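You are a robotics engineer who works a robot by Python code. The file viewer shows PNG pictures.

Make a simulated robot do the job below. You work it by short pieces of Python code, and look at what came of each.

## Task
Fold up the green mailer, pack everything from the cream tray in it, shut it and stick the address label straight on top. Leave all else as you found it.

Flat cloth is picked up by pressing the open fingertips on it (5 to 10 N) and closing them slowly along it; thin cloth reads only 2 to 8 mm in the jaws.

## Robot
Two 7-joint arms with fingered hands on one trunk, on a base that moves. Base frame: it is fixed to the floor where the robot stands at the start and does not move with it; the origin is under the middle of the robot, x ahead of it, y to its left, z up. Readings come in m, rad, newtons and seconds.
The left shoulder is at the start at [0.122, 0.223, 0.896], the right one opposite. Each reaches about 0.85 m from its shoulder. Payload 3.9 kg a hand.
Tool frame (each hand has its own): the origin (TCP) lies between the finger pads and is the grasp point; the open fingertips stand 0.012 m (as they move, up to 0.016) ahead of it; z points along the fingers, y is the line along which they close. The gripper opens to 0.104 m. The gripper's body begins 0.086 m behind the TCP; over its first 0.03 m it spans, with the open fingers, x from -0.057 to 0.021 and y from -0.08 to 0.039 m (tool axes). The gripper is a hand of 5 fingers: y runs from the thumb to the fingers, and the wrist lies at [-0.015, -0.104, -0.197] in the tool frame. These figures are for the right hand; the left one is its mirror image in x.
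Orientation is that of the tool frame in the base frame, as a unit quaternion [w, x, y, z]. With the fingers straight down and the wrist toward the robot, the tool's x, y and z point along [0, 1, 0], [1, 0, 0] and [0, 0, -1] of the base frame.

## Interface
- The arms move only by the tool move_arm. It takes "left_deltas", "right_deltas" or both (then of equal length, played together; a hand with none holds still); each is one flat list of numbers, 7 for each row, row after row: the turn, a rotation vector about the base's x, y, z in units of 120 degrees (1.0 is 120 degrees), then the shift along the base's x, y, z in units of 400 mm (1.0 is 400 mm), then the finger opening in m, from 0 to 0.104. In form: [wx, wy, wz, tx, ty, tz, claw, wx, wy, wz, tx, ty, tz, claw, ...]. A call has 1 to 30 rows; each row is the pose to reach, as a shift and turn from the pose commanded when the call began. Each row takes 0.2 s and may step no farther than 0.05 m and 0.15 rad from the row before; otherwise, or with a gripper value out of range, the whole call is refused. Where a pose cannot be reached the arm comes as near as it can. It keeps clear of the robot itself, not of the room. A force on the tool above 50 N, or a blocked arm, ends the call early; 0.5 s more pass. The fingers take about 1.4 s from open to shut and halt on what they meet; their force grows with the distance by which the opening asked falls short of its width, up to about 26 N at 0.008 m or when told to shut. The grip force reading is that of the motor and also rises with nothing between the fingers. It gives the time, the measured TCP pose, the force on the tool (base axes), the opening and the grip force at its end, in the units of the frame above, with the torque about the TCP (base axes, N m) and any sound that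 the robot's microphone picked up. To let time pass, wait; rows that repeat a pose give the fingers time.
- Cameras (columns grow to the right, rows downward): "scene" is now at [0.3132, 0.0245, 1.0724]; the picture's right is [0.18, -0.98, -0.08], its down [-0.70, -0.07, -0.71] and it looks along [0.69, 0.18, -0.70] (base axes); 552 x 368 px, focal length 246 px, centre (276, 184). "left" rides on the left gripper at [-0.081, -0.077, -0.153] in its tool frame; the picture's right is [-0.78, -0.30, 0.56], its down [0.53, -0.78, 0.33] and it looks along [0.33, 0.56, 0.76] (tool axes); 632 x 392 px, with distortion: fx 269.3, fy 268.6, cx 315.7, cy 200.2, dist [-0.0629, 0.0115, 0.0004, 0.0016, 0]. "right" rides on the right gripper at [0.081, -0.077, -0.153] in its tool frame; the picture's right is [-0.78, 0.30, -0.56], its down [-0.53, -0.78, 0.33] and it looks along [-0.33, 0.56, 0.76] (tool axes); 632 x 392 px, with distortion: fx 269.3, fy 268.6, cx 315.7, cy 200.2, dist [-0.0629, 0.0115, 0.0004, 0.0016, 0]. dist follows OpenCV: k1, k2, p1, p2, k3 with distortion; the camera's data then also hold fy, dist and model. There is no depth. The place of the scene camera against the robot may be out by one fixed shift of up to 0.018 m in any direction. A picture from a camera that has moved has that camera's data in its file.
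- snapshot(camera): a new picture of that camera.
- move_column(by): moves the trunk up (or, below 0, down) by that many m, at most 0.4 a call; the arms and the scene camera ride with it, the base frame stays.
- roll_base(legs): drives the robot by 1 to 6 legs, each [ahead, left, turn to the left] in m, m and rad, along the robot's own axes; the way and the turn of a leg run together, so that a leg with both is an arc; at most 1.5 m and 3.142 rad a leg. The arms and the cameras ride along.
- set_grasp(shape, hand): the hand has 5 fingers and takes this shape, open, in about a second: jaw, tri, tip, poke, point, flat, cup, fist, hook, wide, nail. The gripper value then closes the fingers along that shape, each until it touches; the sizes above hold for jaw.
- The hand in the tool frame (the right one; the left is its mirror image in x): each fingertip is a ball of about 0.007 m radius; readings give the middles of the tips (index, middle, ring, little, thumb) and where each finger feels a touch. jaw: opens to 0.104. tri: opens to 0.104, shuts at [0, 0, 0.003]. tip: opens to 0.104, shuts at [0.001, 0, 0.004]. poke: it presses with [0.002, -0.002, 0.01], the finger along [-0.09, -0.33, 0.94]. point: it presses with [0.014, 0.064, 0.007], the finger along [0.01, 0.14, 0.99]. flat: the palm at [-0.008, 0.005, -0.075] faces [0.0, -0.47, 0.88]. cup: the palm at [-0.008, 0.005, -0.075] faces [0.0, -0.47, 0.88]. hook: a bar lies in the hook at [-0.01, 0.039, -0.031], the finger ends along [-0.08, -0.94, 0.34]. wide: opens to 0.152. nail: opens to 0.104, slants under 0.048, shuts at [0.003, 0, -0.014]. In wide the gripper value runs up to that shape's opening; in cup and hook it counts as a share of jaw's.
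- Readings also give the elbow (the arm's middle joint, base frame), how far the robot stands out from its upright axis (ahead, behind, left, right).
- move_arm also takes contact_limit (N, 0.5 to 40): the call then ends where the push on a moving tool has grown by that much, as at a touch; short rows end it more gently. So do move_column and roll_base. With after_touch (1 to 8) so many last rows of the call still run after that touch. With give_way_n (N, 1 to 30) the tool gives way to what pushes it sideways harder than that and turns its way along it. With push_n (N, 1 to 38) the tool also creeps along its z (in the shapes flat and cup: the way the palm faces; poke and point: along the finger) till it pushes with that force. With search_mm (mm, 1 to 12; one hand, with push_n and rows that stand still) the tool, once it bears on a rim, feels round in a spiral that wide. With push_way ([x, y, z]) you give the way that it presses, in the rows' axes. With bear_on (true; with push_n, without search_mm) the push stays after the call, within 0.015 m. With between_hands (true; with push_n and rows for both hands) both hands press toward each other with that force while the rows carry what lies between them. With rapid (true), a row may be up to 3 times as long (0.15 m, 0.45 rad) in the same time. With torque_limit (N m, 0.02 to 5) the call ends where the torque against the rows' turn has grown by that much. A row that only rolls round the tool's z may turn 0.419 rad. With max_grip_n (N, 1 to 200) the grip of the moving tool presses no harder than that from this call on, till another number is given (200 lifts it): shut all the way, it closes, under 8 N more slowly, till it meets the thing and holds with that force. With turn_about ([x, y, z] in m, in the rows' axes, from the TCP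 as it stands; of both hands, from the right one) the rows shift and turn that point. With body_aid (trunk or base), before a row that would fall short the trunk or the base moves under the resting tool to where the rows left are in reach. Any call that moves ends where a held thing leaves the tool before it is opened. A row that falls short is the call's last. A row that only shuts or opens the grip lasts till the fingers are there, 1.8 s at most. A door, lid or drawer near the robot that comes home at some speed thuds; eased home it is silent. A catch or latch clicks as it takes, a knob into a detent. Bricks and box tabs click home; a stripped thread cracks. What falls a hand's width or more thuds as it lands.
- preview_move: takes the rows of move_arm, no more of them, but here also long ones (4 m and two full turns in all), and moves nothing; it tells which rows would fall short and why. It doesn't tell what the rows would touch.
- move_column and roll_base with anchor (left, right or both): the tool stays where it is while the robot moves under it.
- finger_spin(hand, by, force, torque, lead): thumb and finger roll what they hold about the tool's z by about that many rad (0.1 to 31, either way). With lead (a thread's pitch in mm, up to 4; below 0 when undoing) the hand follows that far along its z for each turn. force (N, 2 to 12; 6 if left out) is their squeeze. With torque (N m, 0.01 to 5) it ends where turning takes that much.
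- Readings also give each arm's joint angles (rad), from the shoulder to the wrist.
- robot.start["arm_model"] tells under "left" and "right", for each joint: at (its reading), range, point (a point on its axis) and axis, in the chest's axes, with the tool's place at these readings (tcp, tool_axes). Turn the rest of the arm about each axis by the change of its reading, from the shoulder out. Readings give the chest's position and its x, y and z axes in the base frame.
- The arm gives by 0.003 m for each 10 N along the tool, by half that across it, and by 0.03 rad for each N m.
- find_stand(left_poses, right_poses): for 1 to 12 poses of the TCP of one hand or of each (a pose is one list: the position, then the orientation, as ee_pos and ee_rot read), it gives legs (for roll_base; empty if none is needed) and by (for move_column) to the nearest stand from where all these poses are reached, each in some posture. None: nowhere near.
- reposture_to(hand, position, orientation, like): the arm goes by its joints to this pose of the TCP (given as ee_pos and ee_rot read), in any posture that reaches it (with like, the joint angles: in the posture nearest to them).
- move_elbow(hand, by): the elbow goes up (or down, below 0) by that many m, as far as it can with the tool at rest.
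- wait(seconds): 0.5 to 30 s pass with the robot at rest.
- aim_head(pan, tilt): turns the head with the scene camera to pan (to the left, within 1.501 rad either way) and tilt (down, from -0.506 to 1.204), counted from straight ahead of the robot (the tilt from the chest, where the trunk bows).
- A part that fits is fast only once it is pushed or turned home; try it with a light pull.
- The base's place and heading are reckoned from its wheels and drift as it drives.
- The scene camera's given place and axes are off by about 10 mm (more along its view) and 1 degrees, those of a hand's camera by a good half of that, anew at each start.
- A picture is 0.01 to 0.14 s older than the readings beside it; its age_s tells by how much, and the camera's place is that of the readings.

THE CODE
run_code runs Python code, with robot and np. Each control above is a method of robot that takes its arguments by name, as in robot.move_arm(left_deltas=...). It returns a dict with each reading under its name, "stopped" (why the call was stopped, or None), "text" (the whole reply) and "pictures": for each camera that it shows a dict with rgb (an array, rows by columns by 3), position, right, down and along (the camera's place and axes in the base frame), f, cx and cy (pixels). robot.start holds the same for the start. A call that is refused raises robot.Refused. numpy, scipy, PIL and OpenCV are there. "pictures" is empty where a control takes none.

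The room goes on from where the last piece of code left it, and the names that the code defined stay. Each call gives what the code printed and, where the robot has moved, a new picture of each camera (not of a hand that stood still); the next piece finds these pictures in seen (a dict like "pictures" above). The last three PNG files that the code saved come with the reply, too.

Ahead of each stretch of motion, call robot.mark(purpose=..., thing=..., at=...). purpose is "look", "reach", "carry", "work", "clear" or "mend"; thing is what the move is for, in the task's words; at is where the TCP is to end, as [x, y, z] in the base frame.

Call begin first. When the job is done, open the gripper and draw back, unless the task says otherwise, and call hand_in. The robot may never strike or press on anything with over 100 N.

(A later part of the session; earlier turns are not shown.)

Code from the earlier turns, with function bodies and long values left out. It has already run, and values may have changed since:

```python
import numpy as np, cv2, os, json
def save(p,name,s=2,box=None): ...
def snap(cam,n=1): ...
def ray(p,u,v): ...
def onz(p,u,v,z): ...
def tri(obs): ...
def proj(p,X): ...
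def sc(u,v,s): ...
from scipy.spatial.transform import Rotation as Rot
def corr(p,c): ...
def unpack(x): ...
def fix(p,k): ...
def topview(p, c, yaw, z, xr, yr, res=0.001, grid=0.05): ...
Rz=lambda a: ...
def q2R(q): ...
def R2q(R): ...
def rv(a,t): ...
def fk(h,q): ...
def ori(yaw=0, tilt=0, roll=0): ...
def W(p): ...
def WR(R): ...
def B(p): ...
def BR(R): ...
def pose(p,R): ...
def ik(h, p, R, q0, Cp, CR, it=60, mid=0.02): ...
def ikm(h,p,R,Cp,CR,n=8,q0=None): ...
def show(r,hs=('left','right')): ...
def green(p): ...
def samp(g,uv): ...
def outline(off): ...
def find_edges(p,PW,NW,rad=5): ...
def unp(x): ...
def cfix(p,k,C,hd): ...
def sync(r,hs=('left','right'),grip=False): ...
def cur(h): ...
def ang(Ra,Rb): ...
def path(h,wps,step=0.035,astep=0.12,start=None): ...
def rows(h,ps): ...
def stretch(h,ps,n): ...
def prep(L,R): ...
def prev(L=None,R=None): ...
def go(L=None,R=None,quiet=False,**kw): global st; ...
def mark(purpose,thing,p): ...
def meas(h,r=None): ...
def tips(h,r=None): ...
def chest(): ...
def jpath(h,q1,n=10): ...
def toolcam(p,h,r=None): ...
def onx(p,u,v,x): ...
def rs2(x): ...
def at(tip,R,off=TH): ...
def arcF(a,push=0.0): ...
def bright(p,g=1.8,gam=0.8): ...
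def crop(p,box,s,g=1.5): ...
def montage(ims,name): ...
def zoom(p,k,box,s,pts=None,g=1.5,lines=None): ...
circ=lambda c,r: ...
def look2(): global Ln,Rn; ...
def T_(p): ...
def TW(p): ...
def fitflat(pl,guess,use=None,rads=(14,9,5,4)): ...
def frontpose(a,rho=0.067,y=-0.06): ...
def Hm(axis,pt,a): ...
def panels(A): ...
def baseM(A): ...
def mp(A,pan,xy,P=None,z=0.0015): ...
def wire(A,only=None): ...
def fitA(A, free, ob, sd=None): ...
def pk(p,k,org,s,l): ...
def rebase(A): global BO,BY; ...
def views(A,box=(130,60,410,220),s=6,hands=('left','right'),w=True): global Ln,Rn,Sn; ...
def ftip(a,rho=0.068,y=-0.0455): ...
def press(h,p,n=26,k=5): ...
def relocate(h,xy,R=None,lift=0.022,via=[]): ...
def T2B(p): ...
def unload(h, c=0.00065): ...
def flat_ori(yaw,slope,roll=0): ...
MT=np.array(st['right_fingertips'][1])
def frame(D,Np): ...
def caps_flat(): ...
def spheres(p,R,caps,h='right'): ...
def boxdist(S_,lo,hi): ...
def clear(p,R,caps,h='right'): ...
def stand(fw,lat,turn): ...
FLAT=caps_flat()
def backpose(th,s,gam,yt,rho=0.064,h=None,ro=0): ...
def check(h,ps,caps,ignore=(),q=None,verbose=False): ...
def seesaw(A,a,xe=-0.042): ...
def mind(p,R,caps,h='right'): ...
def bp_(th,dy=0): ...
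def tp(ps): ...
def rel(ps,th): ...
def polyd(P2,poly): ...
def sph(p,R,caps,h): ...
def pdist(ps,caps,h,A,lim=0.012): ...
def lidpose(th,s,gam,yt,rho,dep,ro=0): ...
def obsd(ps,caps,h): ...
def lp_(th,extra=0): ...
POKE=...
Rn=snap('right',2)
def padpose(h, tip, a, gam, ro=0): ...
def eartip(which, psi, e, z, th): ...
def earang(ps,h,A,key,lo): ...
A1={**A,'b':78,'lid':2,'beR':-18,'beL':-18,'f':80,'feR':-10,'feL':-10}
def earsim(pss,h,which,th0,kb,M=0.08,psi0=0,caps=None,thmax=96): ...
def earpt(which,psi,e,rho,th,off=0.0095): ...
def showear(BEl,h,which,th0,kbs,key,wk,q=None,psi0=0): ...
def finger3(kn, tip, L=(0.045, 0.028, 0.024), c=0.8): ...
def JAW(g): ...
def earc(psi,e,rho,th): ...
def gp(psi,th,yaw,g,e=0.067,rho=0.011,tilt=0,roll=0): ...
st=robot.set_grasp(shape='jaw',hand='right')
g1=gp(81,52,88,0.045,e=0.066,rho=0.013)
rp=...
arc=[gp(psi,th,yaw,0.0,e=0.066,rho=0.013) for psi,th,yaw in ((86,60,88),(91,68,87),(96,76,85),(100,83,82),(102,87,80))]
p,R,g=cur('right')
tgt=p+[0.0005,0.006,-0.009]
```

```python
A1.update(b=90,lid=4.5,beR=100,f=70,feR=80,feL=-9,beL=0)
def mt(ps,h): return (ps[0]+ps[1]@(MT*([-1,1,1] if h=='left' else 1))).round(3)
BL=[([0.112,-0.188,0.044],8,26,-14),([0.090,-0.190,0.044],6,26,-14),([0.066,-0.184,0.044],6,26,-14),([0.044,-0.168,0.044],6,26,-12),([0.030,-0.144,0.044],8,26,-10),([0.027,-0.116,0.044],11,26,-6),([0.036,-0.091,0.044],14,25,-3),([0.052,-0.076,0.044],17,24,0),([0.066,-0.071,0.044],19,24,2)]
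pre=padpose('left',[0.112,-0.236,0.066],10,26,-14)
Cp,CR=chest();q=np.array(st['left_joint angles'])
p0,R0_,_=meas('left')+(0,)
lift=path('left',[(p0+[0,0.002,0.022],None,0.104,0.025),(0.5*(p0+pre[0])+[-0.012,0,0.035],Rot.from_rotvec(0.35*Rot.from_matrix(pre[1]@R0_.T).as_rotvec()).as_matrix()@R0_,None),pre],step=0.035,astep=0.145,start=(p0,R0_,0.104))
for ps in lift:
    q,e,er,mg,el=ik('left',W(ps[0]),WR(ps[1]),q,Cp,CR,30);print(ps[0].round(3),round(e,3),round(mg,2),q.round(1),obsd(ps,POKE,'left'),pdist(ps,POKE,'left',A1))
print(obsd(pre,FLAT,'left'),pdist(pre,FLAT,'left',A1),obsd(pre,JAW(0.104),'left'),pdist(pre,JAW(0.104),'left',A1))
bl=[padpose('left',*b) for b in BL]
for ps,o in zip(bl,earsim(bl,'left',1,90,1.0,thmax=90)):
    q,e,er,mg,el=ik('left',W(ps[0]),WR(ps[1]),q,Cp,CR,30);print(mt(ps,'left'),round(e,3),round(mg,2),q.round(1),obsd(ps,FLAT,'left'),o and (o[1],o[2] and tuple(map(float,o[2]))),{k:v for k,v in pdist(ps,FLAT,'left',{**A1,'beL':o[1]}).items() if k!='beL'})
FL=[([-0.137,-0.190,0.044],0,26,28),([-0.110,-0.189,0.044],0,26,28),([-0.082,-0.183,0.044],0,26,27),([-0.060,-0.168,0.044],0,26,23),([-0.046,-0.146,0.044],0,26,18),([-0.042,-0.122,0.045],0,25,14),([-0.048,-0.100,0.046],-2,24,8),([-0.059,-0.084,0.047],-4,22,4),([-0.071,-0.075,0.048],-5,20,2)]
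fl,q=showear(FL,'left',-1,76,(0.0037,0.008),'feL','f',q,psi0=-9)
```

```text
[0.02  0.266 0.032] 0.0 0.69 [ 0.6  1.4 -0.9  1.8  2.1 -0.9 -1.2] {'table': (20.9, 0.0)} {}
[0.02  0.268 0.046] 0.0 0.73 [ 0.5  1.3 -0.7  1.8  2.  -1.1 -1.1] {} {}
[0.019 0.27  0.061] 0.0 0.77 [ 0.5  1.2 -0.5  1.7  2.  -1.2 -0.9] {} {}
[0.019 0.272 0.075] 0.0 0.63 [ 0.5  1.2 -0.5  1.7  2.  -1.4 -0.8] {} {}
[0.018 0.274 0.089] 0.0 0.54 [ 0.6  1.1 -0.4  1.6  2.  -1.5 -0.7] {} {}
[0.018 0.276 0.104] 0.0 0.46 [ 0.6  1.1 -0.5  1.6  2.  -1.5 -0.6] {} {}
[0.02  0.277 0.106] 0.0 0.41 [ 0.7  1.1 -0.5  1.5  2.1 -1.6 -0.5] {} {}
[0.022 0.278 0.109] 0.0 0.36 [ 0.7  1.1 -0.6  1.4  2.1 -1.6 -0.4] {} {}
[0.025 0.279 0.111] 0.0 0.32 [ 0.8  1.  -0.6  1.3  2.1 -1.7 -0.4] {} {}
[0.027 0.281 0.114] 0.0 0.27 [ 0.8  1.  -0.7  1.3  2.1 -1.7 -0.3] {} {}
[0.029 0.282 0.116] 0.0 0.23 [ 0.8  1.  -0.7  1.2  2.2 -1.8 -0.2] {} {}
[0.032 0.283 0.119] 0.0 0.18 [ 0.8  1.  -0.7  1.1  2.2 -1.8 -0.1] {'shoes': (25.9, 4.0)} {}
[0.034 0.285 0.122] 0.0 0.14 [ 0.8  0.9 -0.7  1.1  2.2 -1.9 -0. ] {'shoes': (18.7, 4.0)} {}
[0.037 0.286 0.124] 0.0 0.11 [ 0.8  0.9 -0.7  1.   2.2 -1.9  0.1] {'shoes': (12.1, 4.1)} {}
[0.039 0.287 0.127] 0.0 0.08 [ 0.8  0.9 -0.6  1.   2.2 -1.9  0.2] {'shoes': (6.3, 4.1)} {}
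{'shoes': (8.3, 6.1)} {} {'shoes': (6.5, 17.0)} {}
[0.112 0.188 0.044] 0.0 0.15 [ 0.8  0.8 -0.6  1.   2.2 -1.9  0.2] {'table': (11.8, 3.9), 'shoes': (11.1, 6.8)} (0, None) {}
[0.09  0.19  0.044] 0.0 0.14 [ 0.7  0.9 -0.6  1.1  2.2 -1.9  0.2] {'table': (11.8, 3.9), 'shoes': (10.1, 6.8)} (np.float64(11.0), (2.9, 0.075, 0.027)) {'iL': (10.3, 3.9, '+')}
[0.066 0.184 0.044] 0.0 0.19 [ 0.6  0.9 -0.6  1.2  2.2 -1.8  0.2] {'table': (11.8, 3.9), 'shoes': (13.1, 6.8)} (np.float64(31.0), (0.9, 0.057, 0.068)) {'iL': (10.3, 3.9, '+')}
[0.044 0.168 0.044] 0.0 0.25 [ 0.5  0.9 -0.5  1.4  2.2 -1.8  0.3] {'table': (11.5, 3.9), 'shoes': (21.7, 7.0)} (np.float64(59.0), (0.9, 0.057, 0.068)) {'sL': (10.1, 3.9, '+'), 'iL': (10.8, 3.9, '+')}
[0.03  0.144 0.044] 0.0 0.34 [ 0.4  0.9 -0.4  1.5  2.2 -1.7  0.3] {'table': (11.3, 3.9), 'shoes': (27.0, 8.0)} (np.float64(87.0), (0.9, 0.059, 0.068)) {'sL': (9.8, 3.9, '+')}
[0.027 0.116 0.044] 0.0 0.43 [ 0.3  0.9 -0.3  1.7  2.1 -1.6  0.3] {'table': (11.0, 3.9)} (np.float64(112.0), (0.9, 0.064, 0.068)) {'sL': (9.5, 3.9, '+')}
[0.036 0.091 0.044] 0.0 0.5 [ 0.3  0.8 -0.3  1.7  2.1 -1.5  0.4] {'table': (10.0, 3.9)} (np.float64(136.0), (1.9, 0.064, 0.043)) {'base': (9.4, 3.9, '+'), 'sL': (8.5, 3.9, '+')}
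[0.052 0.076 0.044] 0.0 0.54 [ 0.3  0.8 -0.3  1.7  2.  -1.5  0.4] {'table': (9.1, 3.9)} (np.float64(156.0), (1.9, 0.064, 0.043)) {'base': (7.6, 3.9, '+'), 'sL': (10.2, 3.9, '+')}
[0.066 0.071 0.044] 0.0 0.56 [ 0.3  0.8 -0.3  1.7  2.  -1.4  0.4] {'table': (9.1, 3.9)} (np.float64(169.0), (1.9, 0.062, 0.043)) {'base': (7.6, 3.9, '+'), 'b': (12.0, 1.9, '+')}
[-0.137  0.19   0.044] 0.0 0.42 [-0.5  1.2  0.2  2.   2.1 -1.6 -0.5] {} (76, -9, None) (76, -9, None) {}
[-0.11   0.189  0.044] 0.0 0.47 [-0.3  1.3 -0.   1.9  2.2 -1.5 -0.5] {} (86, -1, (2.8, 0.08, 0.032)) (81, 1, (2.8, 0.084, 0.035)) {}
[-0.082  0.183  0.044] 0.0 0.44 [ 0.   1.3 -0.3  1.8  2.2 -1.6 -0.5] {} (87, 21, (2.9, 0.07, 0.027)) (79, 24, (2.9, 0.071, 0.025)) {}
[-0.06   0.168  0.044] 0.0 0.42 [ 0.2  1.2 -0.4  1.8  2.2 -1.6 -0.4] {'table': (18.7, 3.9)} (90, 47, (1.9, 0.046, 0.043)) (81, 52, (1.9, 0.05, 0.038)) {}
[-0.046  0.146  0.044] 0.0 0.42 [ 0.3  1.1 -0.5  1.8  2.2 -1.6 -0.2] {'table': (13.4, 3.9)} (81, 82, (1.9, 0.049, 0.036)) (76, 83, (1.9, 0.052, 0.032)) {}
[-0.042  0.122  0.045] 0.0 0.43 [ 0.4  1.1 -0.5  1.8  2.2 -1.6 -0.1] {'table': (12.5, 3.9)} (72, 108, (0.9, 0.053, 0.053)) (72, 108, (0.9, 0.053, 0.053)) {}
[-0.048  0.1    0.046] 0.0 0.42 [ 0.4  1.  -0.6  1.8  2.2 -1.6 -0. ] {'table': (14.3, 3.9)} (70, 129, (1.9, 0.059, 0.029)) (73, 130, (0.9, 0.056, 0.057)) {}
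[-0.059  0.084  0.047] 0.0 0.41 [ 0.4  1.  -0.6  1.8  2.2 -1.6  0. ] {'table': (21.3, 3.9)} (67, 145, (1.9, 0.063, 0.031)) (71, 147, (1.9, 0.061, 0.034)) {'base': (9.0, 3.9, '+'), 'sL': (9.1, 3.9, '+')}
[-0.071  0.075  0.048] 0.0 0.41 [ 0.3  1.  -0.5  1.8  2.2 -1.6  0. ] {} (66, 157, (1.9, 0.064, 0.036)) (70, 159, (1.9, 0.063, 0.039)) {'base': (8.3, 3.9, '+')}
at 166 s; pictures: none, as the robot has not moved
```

```python
BL=[([0.120,-0.187,0.043],20,33,-14),([0.094,-0.189,0.043],16,32,-14),([0.068,-0.184,0.043],13,31,-14),([0.045,-0.168,0.043],11,29,-12),([0.030,-0.144,0.044],11,27,-10),([0.027,-0.116,0.044],12,26,-6),([0.036,-0.091,0.044],14,25,-3),([0.052,-0.076,0.044],17,24,0),([0.066,-0.071,0.044],19,24,2)]
pre=padpose('left',[0.108,-0.232,0.07],22,32,-14)
q=np.array(st['left_joint angles'])
lift=path('left',[(p0+[0,0.002,0.022],None,0.104,0.025),(0.5*(p0+pre[0])+[-0.012,0,0.03],Rot.from_rotvec(0.35*Rot.from_matrix(pre[1]@R0_.T).as_rotvec()).as_matrix()@R0_,None),pre],step=0.035,astep=0.148,start=(p0,R0_,0.104))
for ps in lift:
    q,e,er,mg,el=ik('left',W(ps[0]),WR(ps[1]),q,Cp,CR,30);print(ps[0].round(3),round(e,3),round(mg,2),obsd(ps,POKE,'left'),pdist(ps,POKE,'left',A1))
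print(obsd(pre,FLAT,'left'),pdist(pre,FLAT,'left',A1),obsd(pre,JAW(0.104),'left'),pdist(pre,JAW(0.104),'left',A1))
bl=[padpose('left',*b) for b in BL]
for ps,o in zip(bl,earsim(bl,'left',1,90,1.0,thmax=90)):
    q,e,er,mg,el=ik('left',W(ps[0]),WR(ps[1]),q,Cp,CR,30);print(mt(ps,'left'),round(e,3),round(mg,2),obsd(ps,FLAT,'left'),o and (o[1],o[2] and tuple(map(float,o[2]))),{k:v for k,v in pdist(ps,FLAT,'left',{**A1,'beL':o[1]}).items()})
for ps in path('left',[bl[0]],step=0.01,start=pre): print(pdist(ps,FLAT,'left',A1))
```

```text
[0.02  0.266 0.032] 0.0 0.69 {'table': (20.9, 0.0)} {}
[0.019 0.265 0.046] 0.0 0.72 {} {}
[0.017 0.265 0.061] 0.0 0.75 {} {}
[0.015 0.264 0.075] 0.0 0.7 {} {}
[0.014 0.263 0.089] 0.0 0.61 {} {}
[0.012 0.262 0.104] 0.0 0.54 {} {}
[0.014 0.262 0.107] 0.0 0.5 {} {}
[0.016 0.262 0.111] 0.0 0.47 {} {}
[0.018 0.262 0.115] 0.0 0.43 {} {}
[0.019 0.262 0.119] 0.0 0.41 {} {}
[0.021 0.261 0.122] 0.0 0.38 {} {}
[0.023 0.261 0.126] 0.0 0.36 {} {}
[0.025 0.261 0.13 ] 0.0 0.34 {} {}
[0.027 0.261 0.133] 0.0 0.32 {} {}
[0.028 0.261 0.137] 0.0 0.31 {'shoes': (28.2, 4.1)} {}
{} {} {'shoes': (26.8, 17.0)} {}
[0.12  0.187 0.043] 0.0 0.36 {'table': (17.0, 3.9)} (0, None) {'beL': (6.4, 2.7, '-')}
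[0.094 0.189 0.043] 0.0 0.32 {'table': (16.1, 3.9), 'shoes': (29.5, 6.8)} (np.float64(11.0), (2.8, 0.083, 0.034)) {'beL': (0.3, 2.8, '-')}
[0.068 0.184 0.043] 0.0 0.31 {'table': (15.2, 3.9), 'shoes': (29.4, 6.8)} (np.float64(30.0), (0.9, 0.054, 0.067)) {'beL': (0.1, 0.9, '-')}
[0.045 0.168 0.043] 0.0 0.33 {'table': (13.2, 3.9)} (np.float64(60.0), (0.9, 0.055, 0.067)) {'beL': (0.3, 0.9, '-'), 'sL': (11.7, 3.9, '+')}
[0.03  0.144 0.044] 0.0 0.38 {'table': (12.2, 3.9)} (np.float64(87.0), (0.9, 0.059, 0.068)) {'beL': (-0.1, 0.9, '-'), 'sL': (10.7, 3.9, '+')}
[0.027 0.116 0.044] 0.0 0.43 {'table': (11.0, 3.9)} (np.float64(112.0), (0.9, 0.064, 0.068)) {'beL': (-0.2, 0.9, '-'), 'sL': (9.5, 3.9, '+')}
[0.036 0.091 0.044] 0.0 0.49 {'table': (10.0, 3.9)} (np.float64(136.0), (1.9, 0.064, 0.043)) {'base': (9.4, 3.9, '+'), 'beL': (0.1, 1.9, '-'), 'sL': (8.5, 3.9, '+')}
[0.052 0.076 0.044] 0.0 0.54 {'table': (9.1, 3.9)} (np.float64(156.0), (1.9, 0.064, 0.043)) {'base': (7.6, 3.9, '+'), 'beL': (0.5, 1.9, '-'), 'sL': (10.2, 3.9, '+')}
[0.066 0.071 0.044] 0.0 0.56 {'table': (9.1, 3.9)} (np.float64(169.0), (1.9, 0.062, 0.043)) {'base': (7.6, 3.9, '+'), 'b': (12.0, 1.9, '+'), 'beL': (-0.1, 1.9, '-')}
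{}
{}
{'beL': (9.5, 2.9, '-')}
{'beL': (8.0, 2.8, '-')}
{'beL': (7.2, 2.8, '-')}
{'beL': (6.4, 2.7, '-')}
at 166 s; pictures: none, as the robot has not moved
```

```python
unload('left')
lift=path('left',[(p0+[0,0.002,0.008],None,0.104,0.035),(0.5*(p0+pre[0])+[-0.012,0,0.03],Rot.from_rotvec(0.35*Rot.from_matrix(pre[1]@R0_.T).as_rotvec()).as_matrix()@R0_,None),pre],step=0.035,astep=0.148)
mark('reach','green mailer',bl[0][0])
go(L=lift,quiet=True)
st=robot.set_grasp(shape='flat',hand='left')
go(L=path('left',[bl[0]],step=0.03))
show(st,['right']);print(tips('left').round(3))
views(A1,box=(80,80,380,320),s=4,hands=('left','right'))
```

```text
!! off left 0.0048 0.012
t 172.3 stopped None
left B [0.0431 0.2184 0.1133] F [ 0.5 -0.  -1.1] M [-0.01, -0.01, -0.01] w 0.0 gf 0.1 flat q [0.981, 1.122, -1.185, 1.367, 2.539, -1.377, 0.269] el [-0.19  0.47  0.26]
  >> right_still pressing with: 28
  >> right_touch: [[0.007, -0.0006, 0.0075], [-0.0112, -0.0033, 0.003], -, -, [0.004, -0.0116, 0.0093]]
  >> left joints allow a turn about the tool's z of: [1.396, -1.571]
t 172.3 stopped None
right B [ 0.0241 -0.1132  0.0122] F [-4.1 -5.2 27.4] M [-0.41, 0.08, 0.02] w 0.0007 gf 9.9 jaw q [0.621, 0.604, -0.752, 1.99, 1.148, -1.337, -0.48] el [-0.17 -0.43  0.12]
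  >> right_still pressing with: 28
  >> right_touch: [[0.007, -0.0006, 0.0075], [-0.0112, -0.0033, 0.003], -, -, [0.004, -0.0116, 0.0093]]
  >> left joints allow a turn about the tool's z of: [1.396, -1.571]
[[0.121 0.184 0.07 ]
 [0.12  0.186 0.044]
 [0.108 0.203 0.032]
 [0.093 0.23  0.026]
 [0.126 0.21  0.117]]
at 172 s; pictures: scene, left, a.png, b.png, c.png
```

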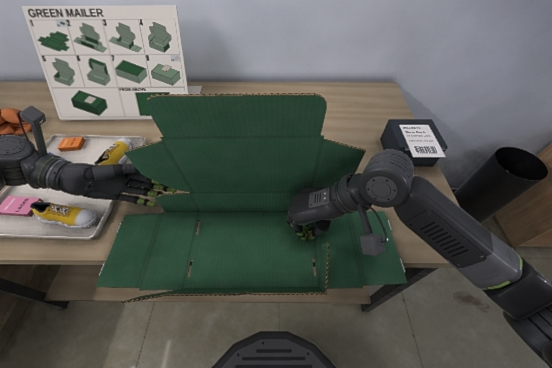

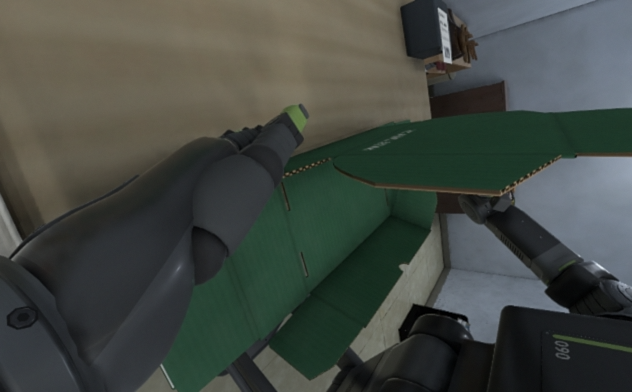

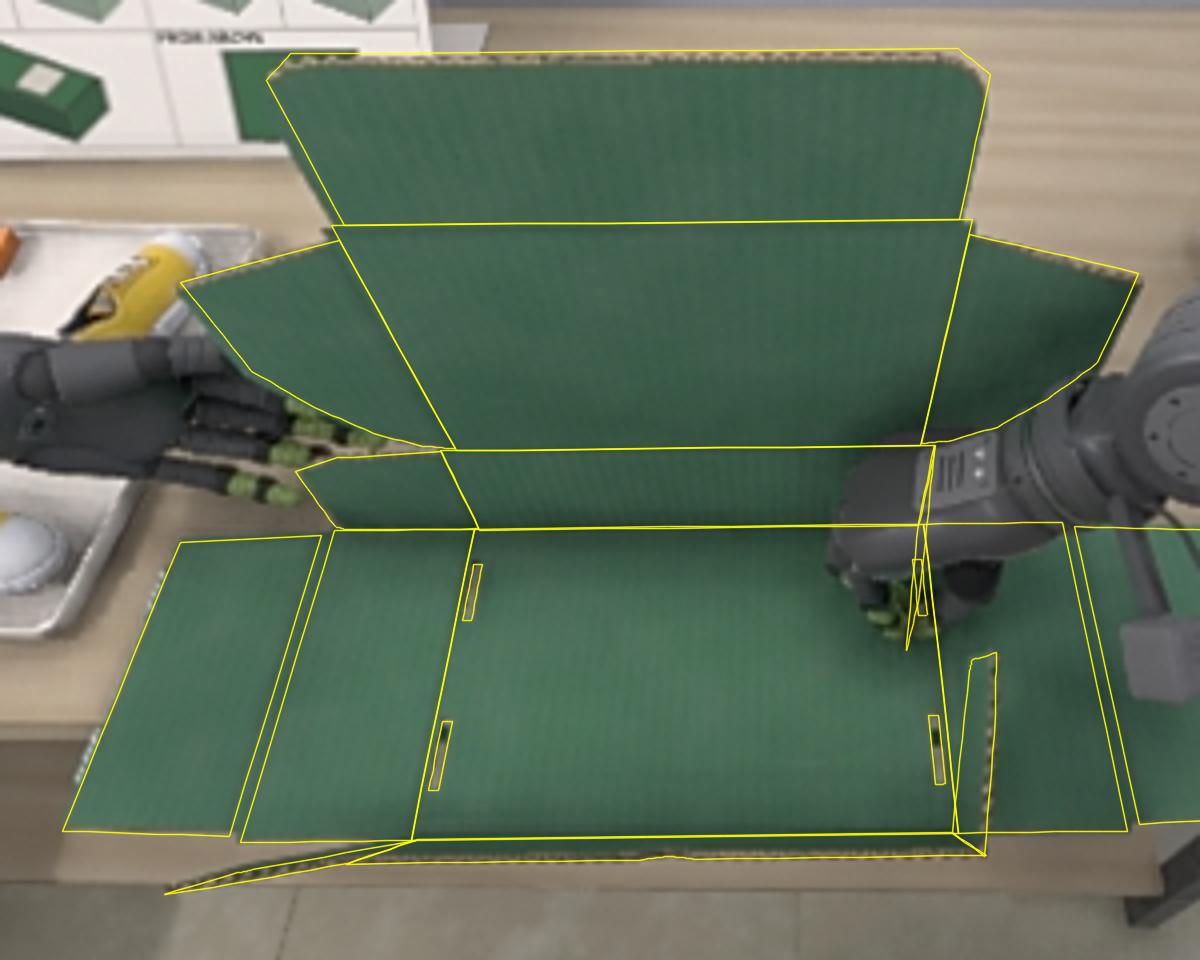

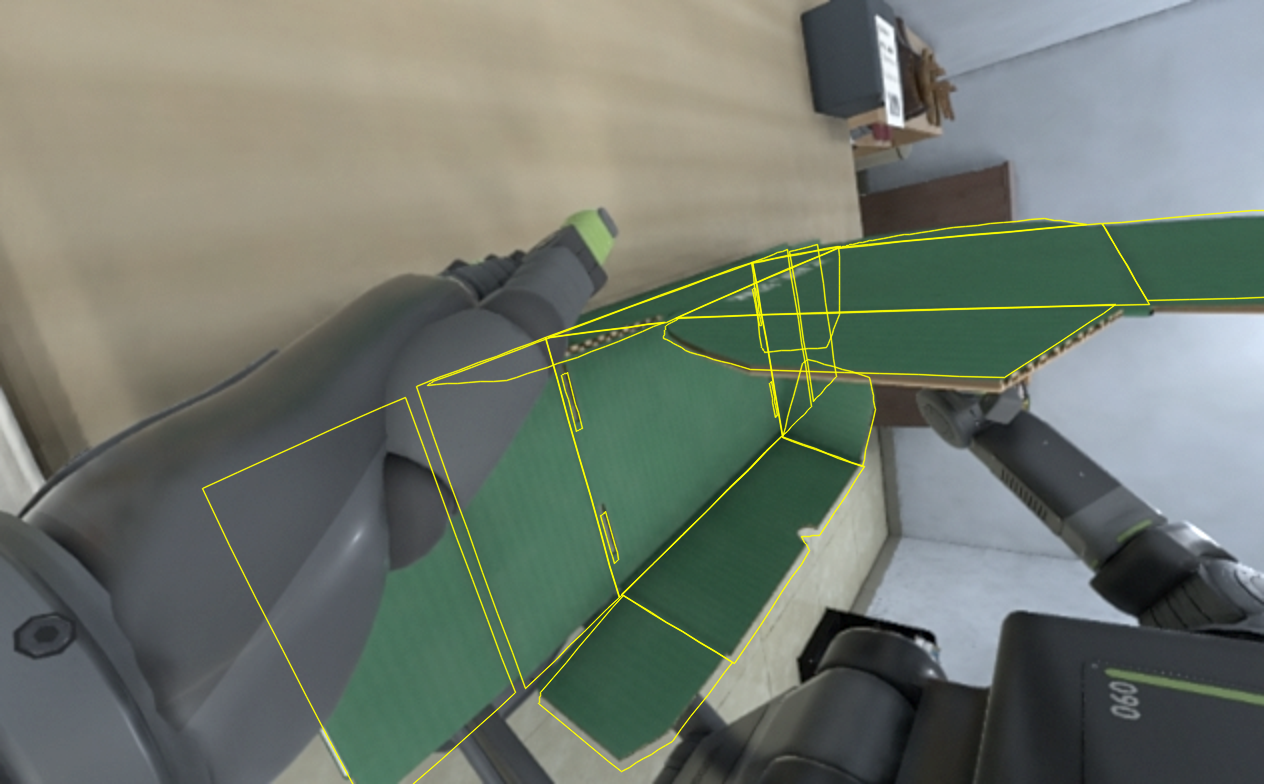

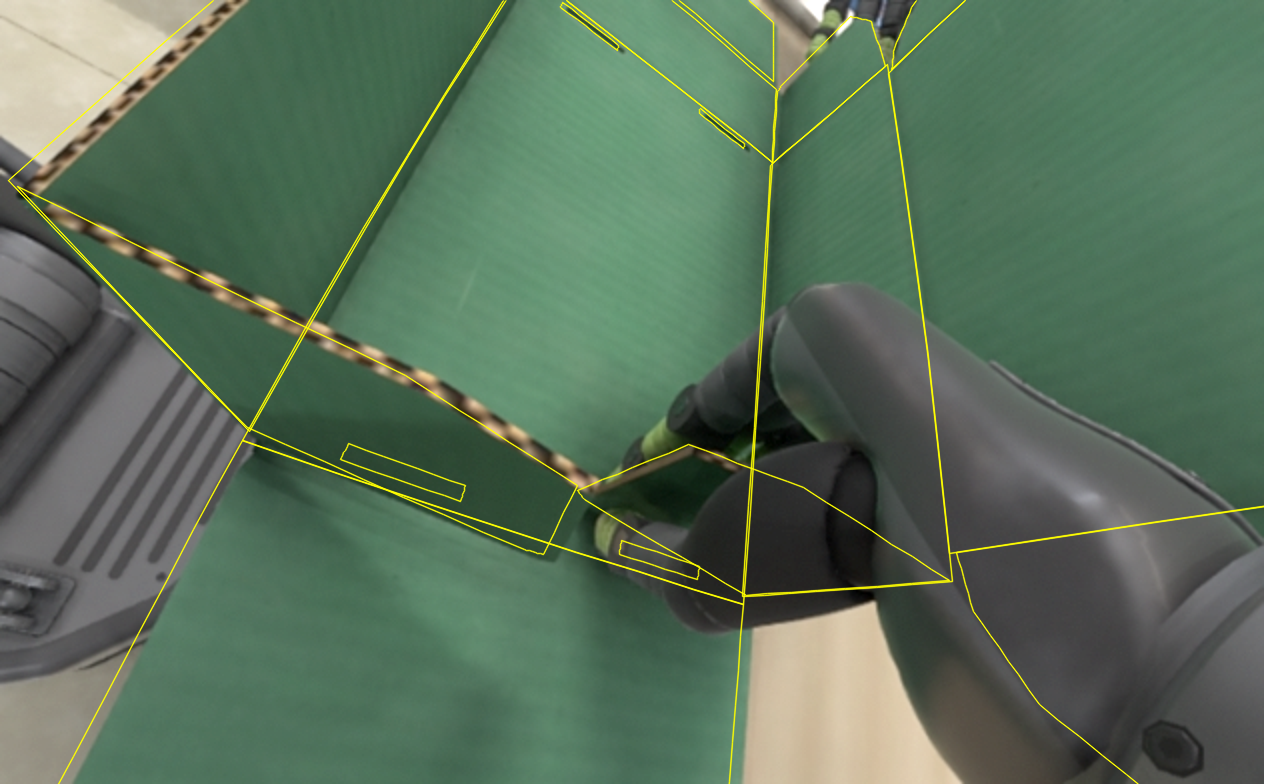

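```python
mark('work','green mailer',bl[-1][0])
go(L=path('left',bl[1:3],step=0.03))
if np.linalg.norm(st['left_contact_force'])<3.5:
    go(L=path('left',bl[3:]+[(None,None,None)]*4,step=0.03))
print(tips('left').round(3))
views({**A1,'beL':169},box=(80,80,380,320),s=4,hands=('left','right'))
```

```text
!! off left 0.0053 0.008
t 173.2 stopped None
left B [-0.004   0.2245  0.1136] F [ 1.7  0.  -0.2] M [0.05, -0.08, 0.01] w 0.0 gf 0.0 flat q [0.918, 1.189, -1.171, 1.456, 2.553, -1.438, 0.176] el [-0.21  0.48  0.27]
  >> left_touch: [-, -, [0.0328, 0.0968, -0.0192], -, -]
  >> right_still pressing with: 28
  >> right_touch: [[0.0075, -0.0002, 0.0072], [-0.0112, -0.0025, 0.0024], -, -, [0.0046, -0.0121, 0.0086]]
  >> left joints allow a turn about the tool's z of: [1.396, -1.92]
!! off left 0.0061 0.011
t 175.7 stopped None
left B [-0.0216  0.1158  0.0916] F [-1.  -0.1  0.3] M [-0.06, 0.0, -0.02] w 0.0 gf 0.2 flat q [0.848, 1.119, -1.175, 1.738, 2.463, -1.052, 0.061] el [-0.21  0.47  0.24]
  >> left_mean force: [-0.54, -0.18, 0.16]
  >> left_touch: [-, [0.0065, 0.1109, -0.027], -, -, -]
  >> right_mean force: [-1.32, -6.84, 27.06]
  >> right_still pressing with: 28
  >> right_touch: [[0.0067, 0.0, 0.0073], [-0.0108, -0.0034, 0.0023], -, -, [0.0042, -0.0116, 0.0084]]
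  >> left joints allow a turn about the tool's z of: [1.745, -2.618]
[[0.06  0.067 0.074]
 [0.066 0.067 0.05 ]
 [0.059 0.084 0.032]
 [0.052 0.114 0.022]
 [0.054 0.097 0.119]]
at 176 s; pictures: scene, left, a.png, b.png, c.png
```

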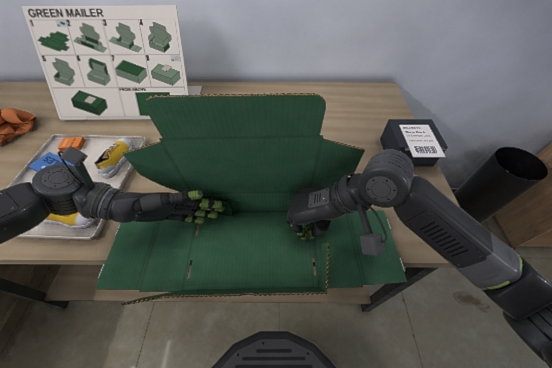

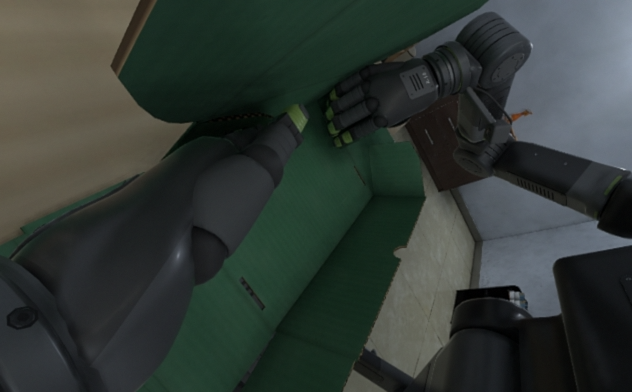

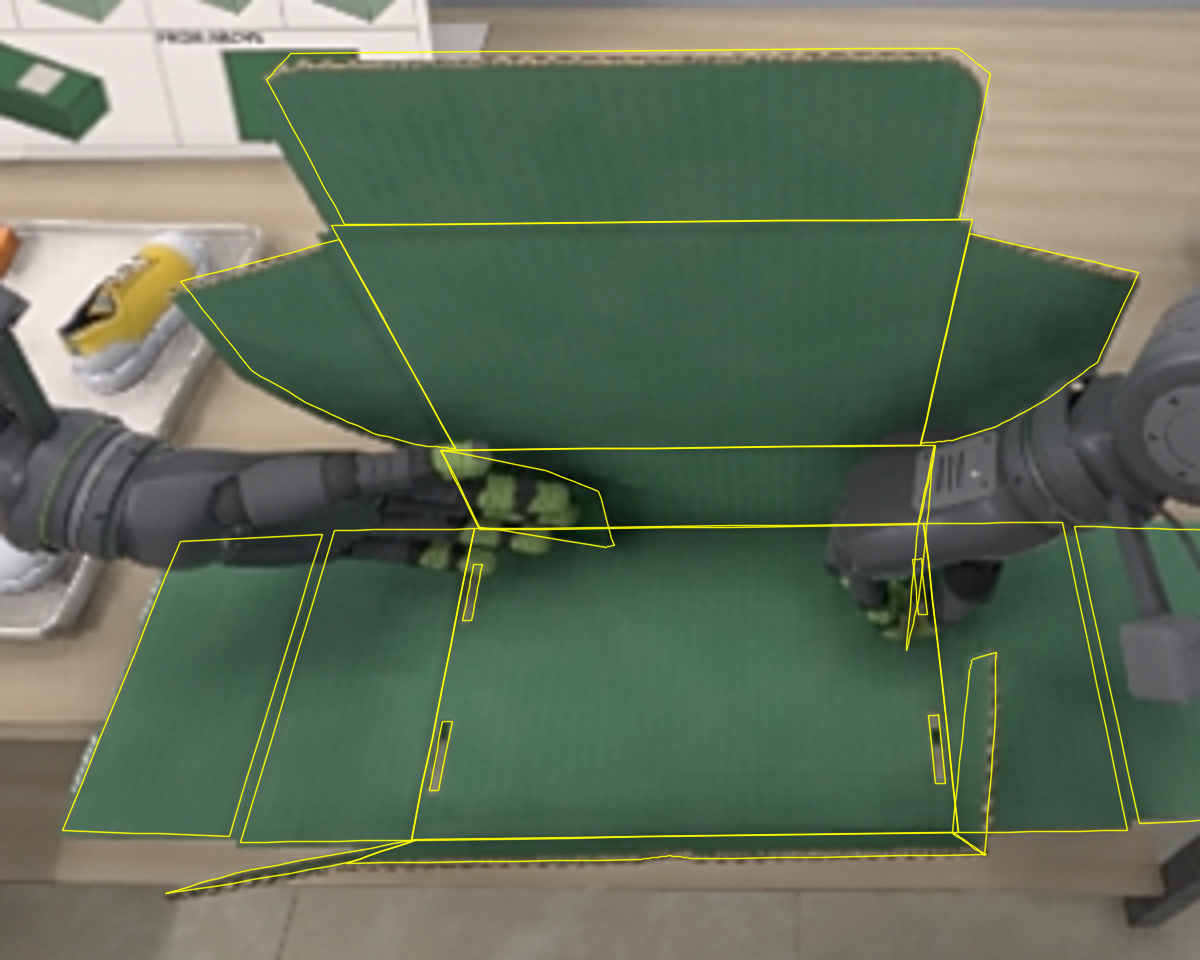

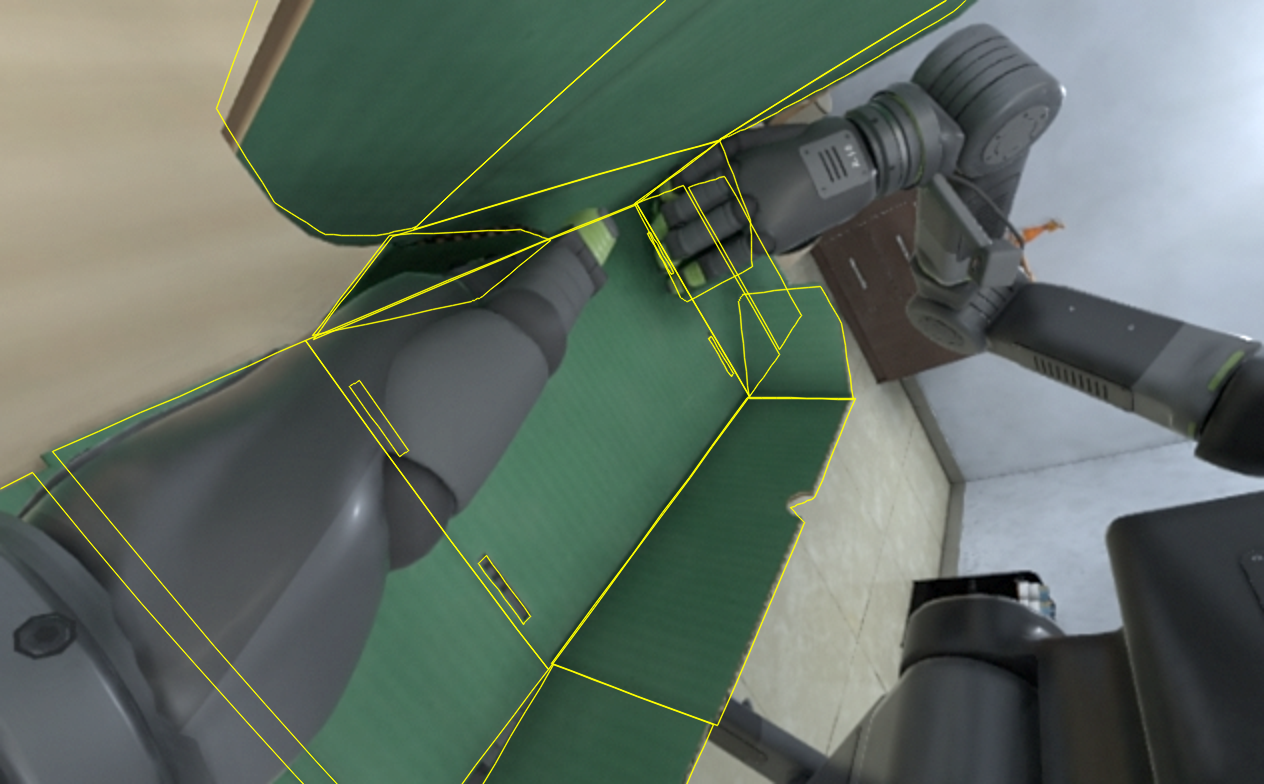

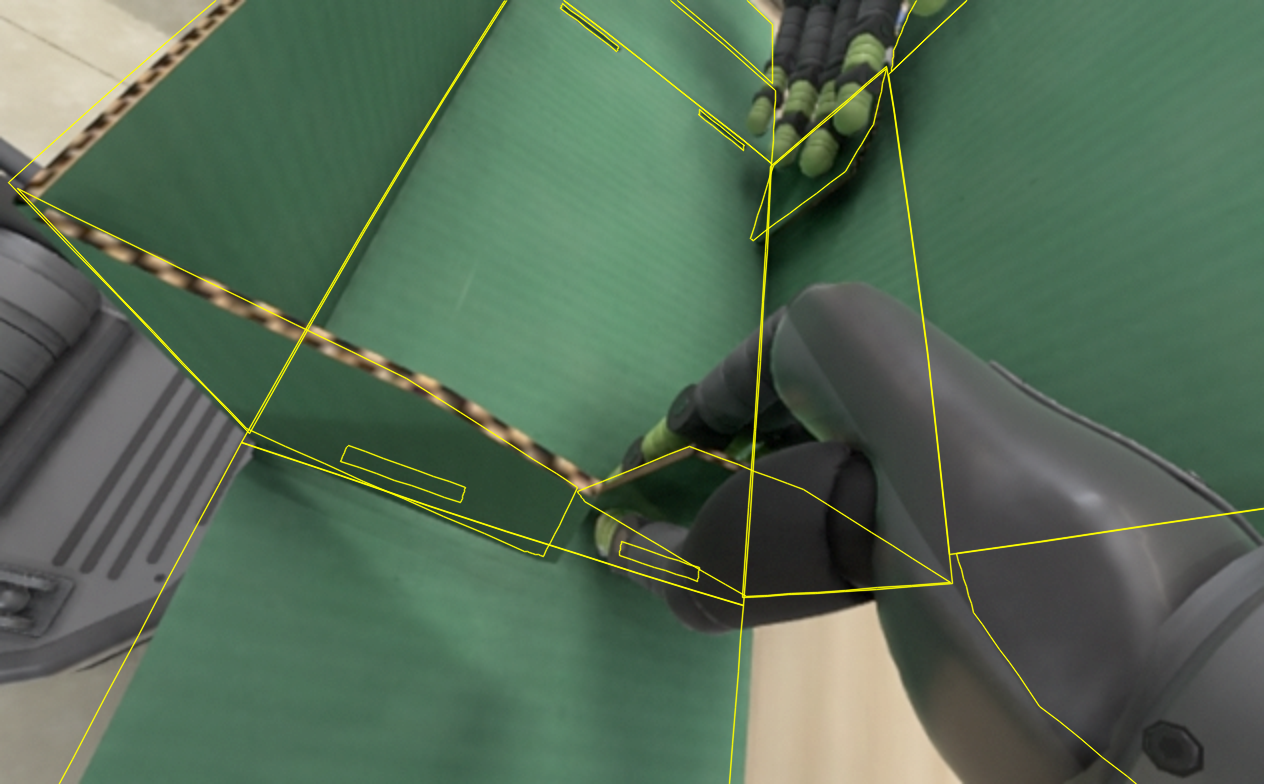

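```python
sync(st,['left'])
fl=[padpose('left',*[[b[0][0]-0.002,b[0][1],b[0][2]]]+list(b[1:])) for b in FL]
mid=[padpose('left',*b) for b in [([0.046,-0.083,0.046],16,24,3),([0.028,-0.112,0.046],13,25,5),([0.008,-0.155,0.046],9,25,10),([-0.04,-0.208,0.046],5,26,17),([-0.092,-0.236,0.045],2,26,23),([-0.136,-0.227,0.044],0,26,27)]]
tr=path('left',mid+[fl[0]],step=0.04,astep=0.14)
A1.update(beL=88)
for ps in tr: print(mt(ps,'left'),obsd(ps,FLAT,'left'),pdist(ps,FLAT,'left',{**A1,'x':-0.002}))
sw=path('left',fl[1:]+[(None,None,None)]*2,step=0.032,astep=0.145,start=fl[0])
check('left',tr+sw,FLAT)
mark('work','green mailer',fl[-1][0])
go(L=tr+sw)
views({**A1,'f':67,'feL':157},box=(80,80,380,320),s=4,hands=('left','right'))
```

```text
[0.046 0.083 0.046] {'table': (11.2, 3.9)} {'base': (9.7, 3.9, '+'), 'beL': (-8.9, 1.4, '+'), 'sL': (9.8, 3.9, '+')}
[0.028 0.112 0.046] {'table': (12.2, 3.9)} {'beL': (-8.8, 2.8, '-'), 'sL': (10.7, 3.9, '+')}
[0.018 0.133 0.046] {'table': (12.4, 3.9)} {'beL': (-8.4, 1.9, '-'), 'sL': (10.9, 3.9, '+')}
[0.008 0.155 0.046] {'table': (12.7, 3.9)} {'sL': (11.2, 3.9, '+')}
[-0.016  0.181  0.046] {'table': (13.7, 3.9)} {}
[-0.04   0.208  0.046] {'table': (15.2, 3.9)} {}
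[-0.066  0.222  0.046] {'table': (27.4, 3.9)} {}
[-0.092  0.236  0.045] {} {}
[-0.114  0.231  0.045] {} {'feL': (10.8, 1.9, '+')}
[-0.136  0.227  0.044] {} {}
[-0.139  0.19   0.044] {} {'feL': (4.4, 2.8, '-')}
left 21 rows; joint margin 0.33 unreached [] near {'table': (0.011, 3, 0)}
t 180.0 stopped None
left B [-0.1328  0.1553  0.085 ] F [0.6 0.2 0.6] M [0.02, -0.01, 0.06] w 0.0 gf 0.0 flat q [0.757, 1.178, -1.178, 1.829, 2.431, -1.36, -0.161] el [-0.22  0.48  0.25]
  >> left_mean force: [0.09, 0.38, 0.04]
  >> left_touch: [-, [0.0108, 0.1064, -0.014], -, -, -]
  >> right_mean force: [-1.21, -7.21, 26.91]
  >> right_still pressing with: 28
  >> right_touch: [[0.0064, -0.0002, 0.0062], [-0.0116, -0.0027, 0.0021], -, -, [0.0034, -0.0126, 0.0093]]
  >> left joints allow a turn about the tool's z of: [1.396, -3.142]
at 180 s; pictures: scene, left, a.png, b.png, c.png
```

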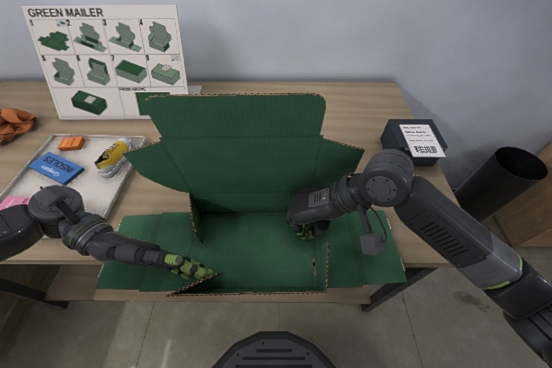

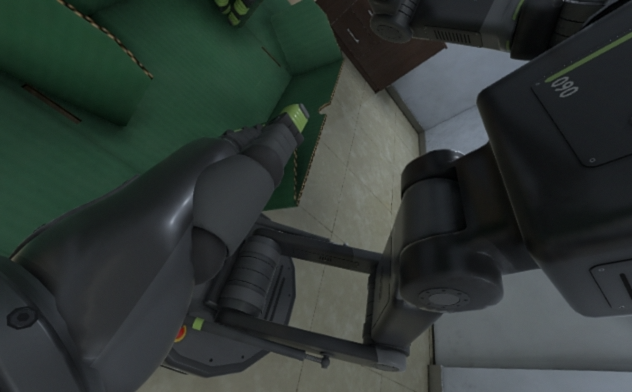

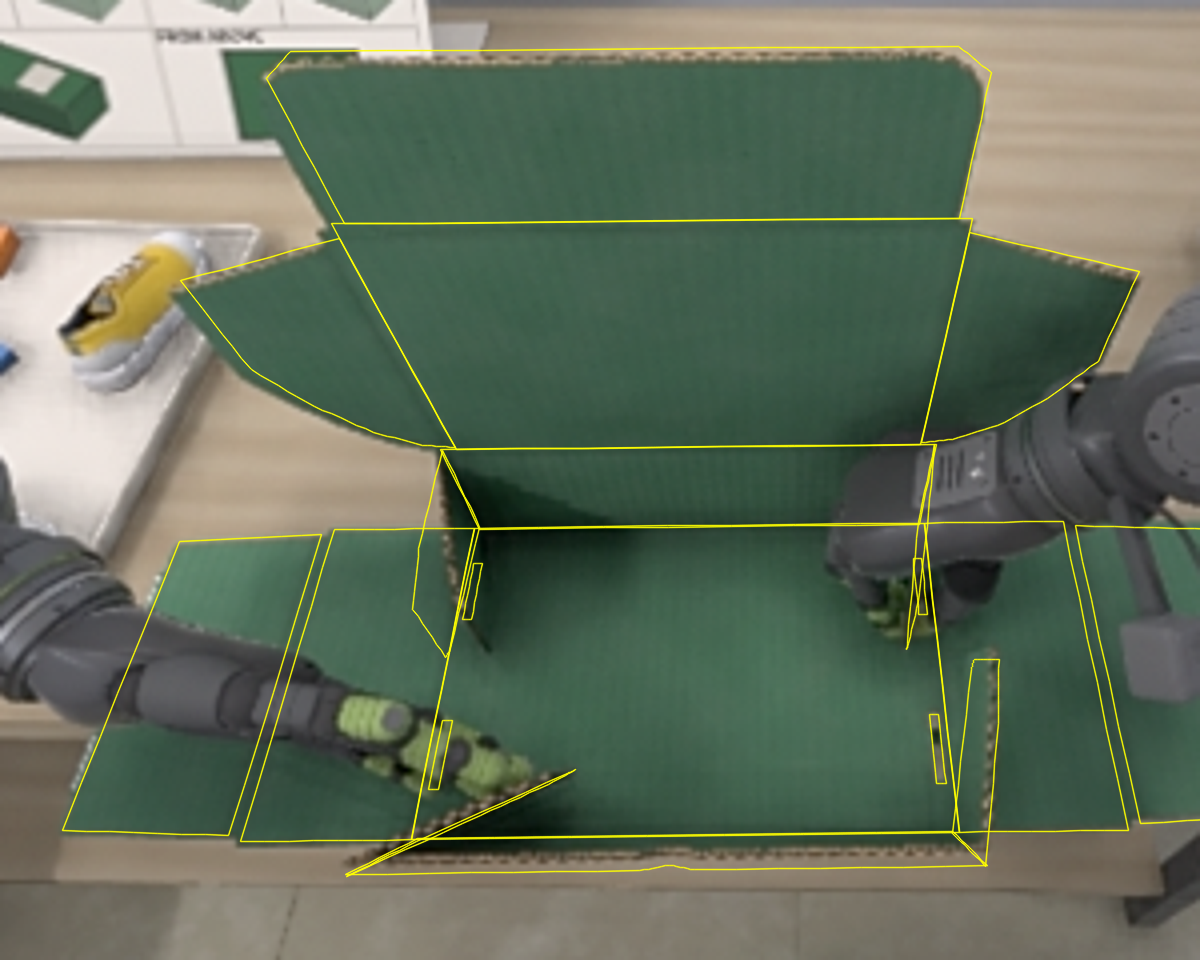

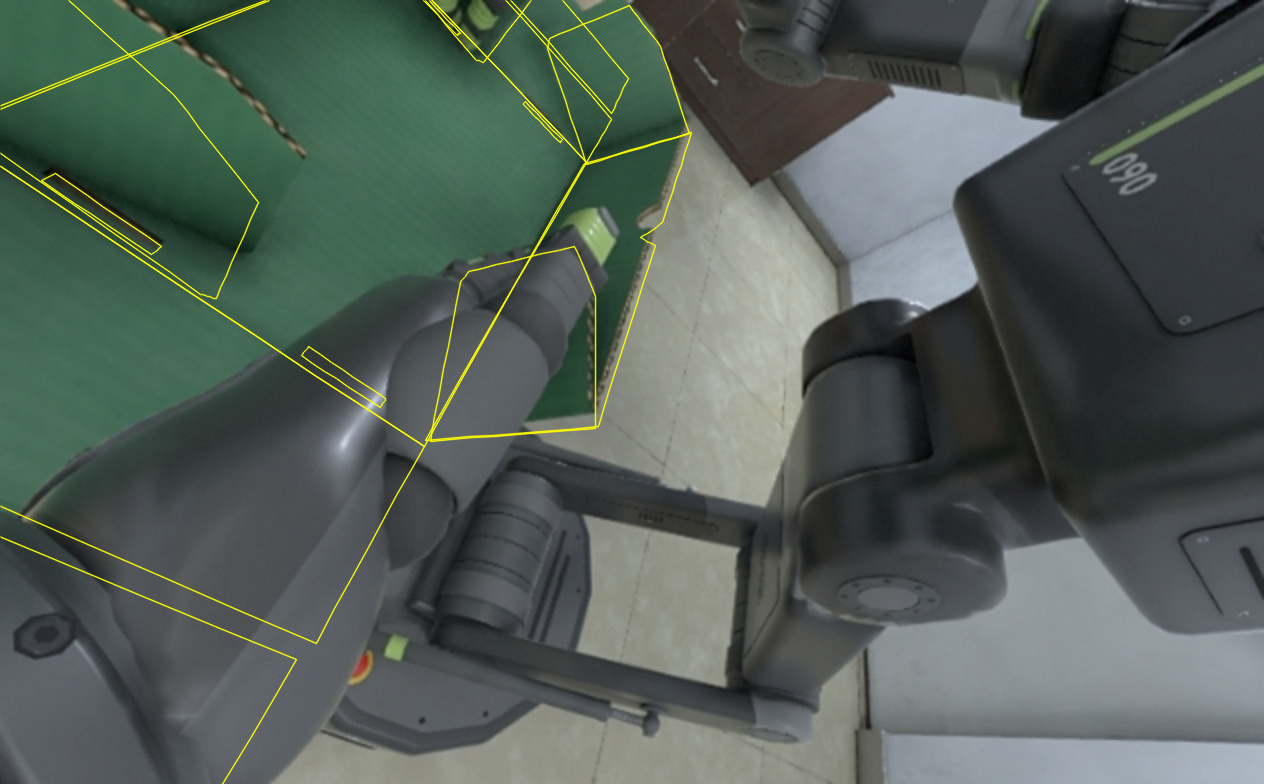

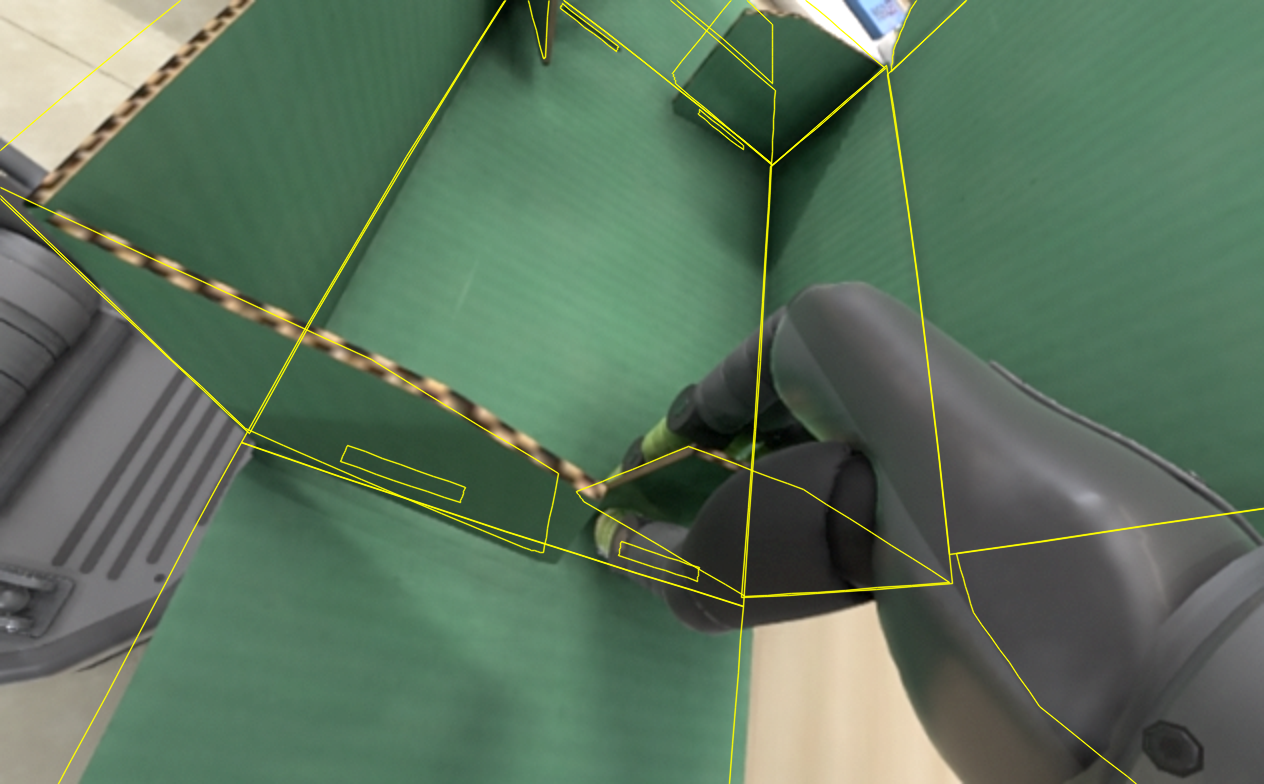

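```python
def toolpt(u,v,x0,cam=None,h='right'):
    c=fix(cam or Rn,h);o,d=ray(c,u,v);p=np.array(st[h+'_ee_pos']);R=q2R(st[h+'_ee_rot']);o=(o-p)@R;d=d@R;return (o+d*(x0-o[0])/d[0]).round(4)
print('g=0.039: tip',toolpt(643/2,428/2,0.006),'DIP',toolpt(655/2,392/2,0.013),'PIP',toolpt(700/2,345/2,0.015))
print('thumb tip',toolpt(603/2,580/2,0.0),'IP',toolpt(712/2,615/2,0.003),toolpt(712/2,615/2,0.008))
print('g=0: DIP',toolpt(632/2,445/2,0.013),'PIP',toolpt(681/2,403/2,0.015),'thumb',toolpt(700/2,580/2,0.003))
c=fix(Rn,'right');p=np.array(st['right_ee_pos']);R=q2R(st['right_ee_rot'])
ln=[np.array([W(B(p+R@np.array(a))),W(B(p+R@np.array(b)))]) for a,b,r in JAW(0.001)[:3]+JAW(0.001)[12:15]]
```

```text
g=0.039: tip [ 0.006   0.0261 -0.0003] DIP [ 0.013   0.0319 -0.0142] PIP [ 0.015   0.0393 -0.0375]
thumb tip [ 0.     -0.0281  0.0019] IP [ 0.003  -0.0414 -0.0572] [ 0.008  -0.0435 -0.0635]
g=0: DIP [ 0.013   0.0108 -0.0116] PIP [ 0.015   0.0161 -0.0374] thumb [ 0.003  -0.0331 -0.0502]
at 180 s; pictures: none, as the robot has not moved
```

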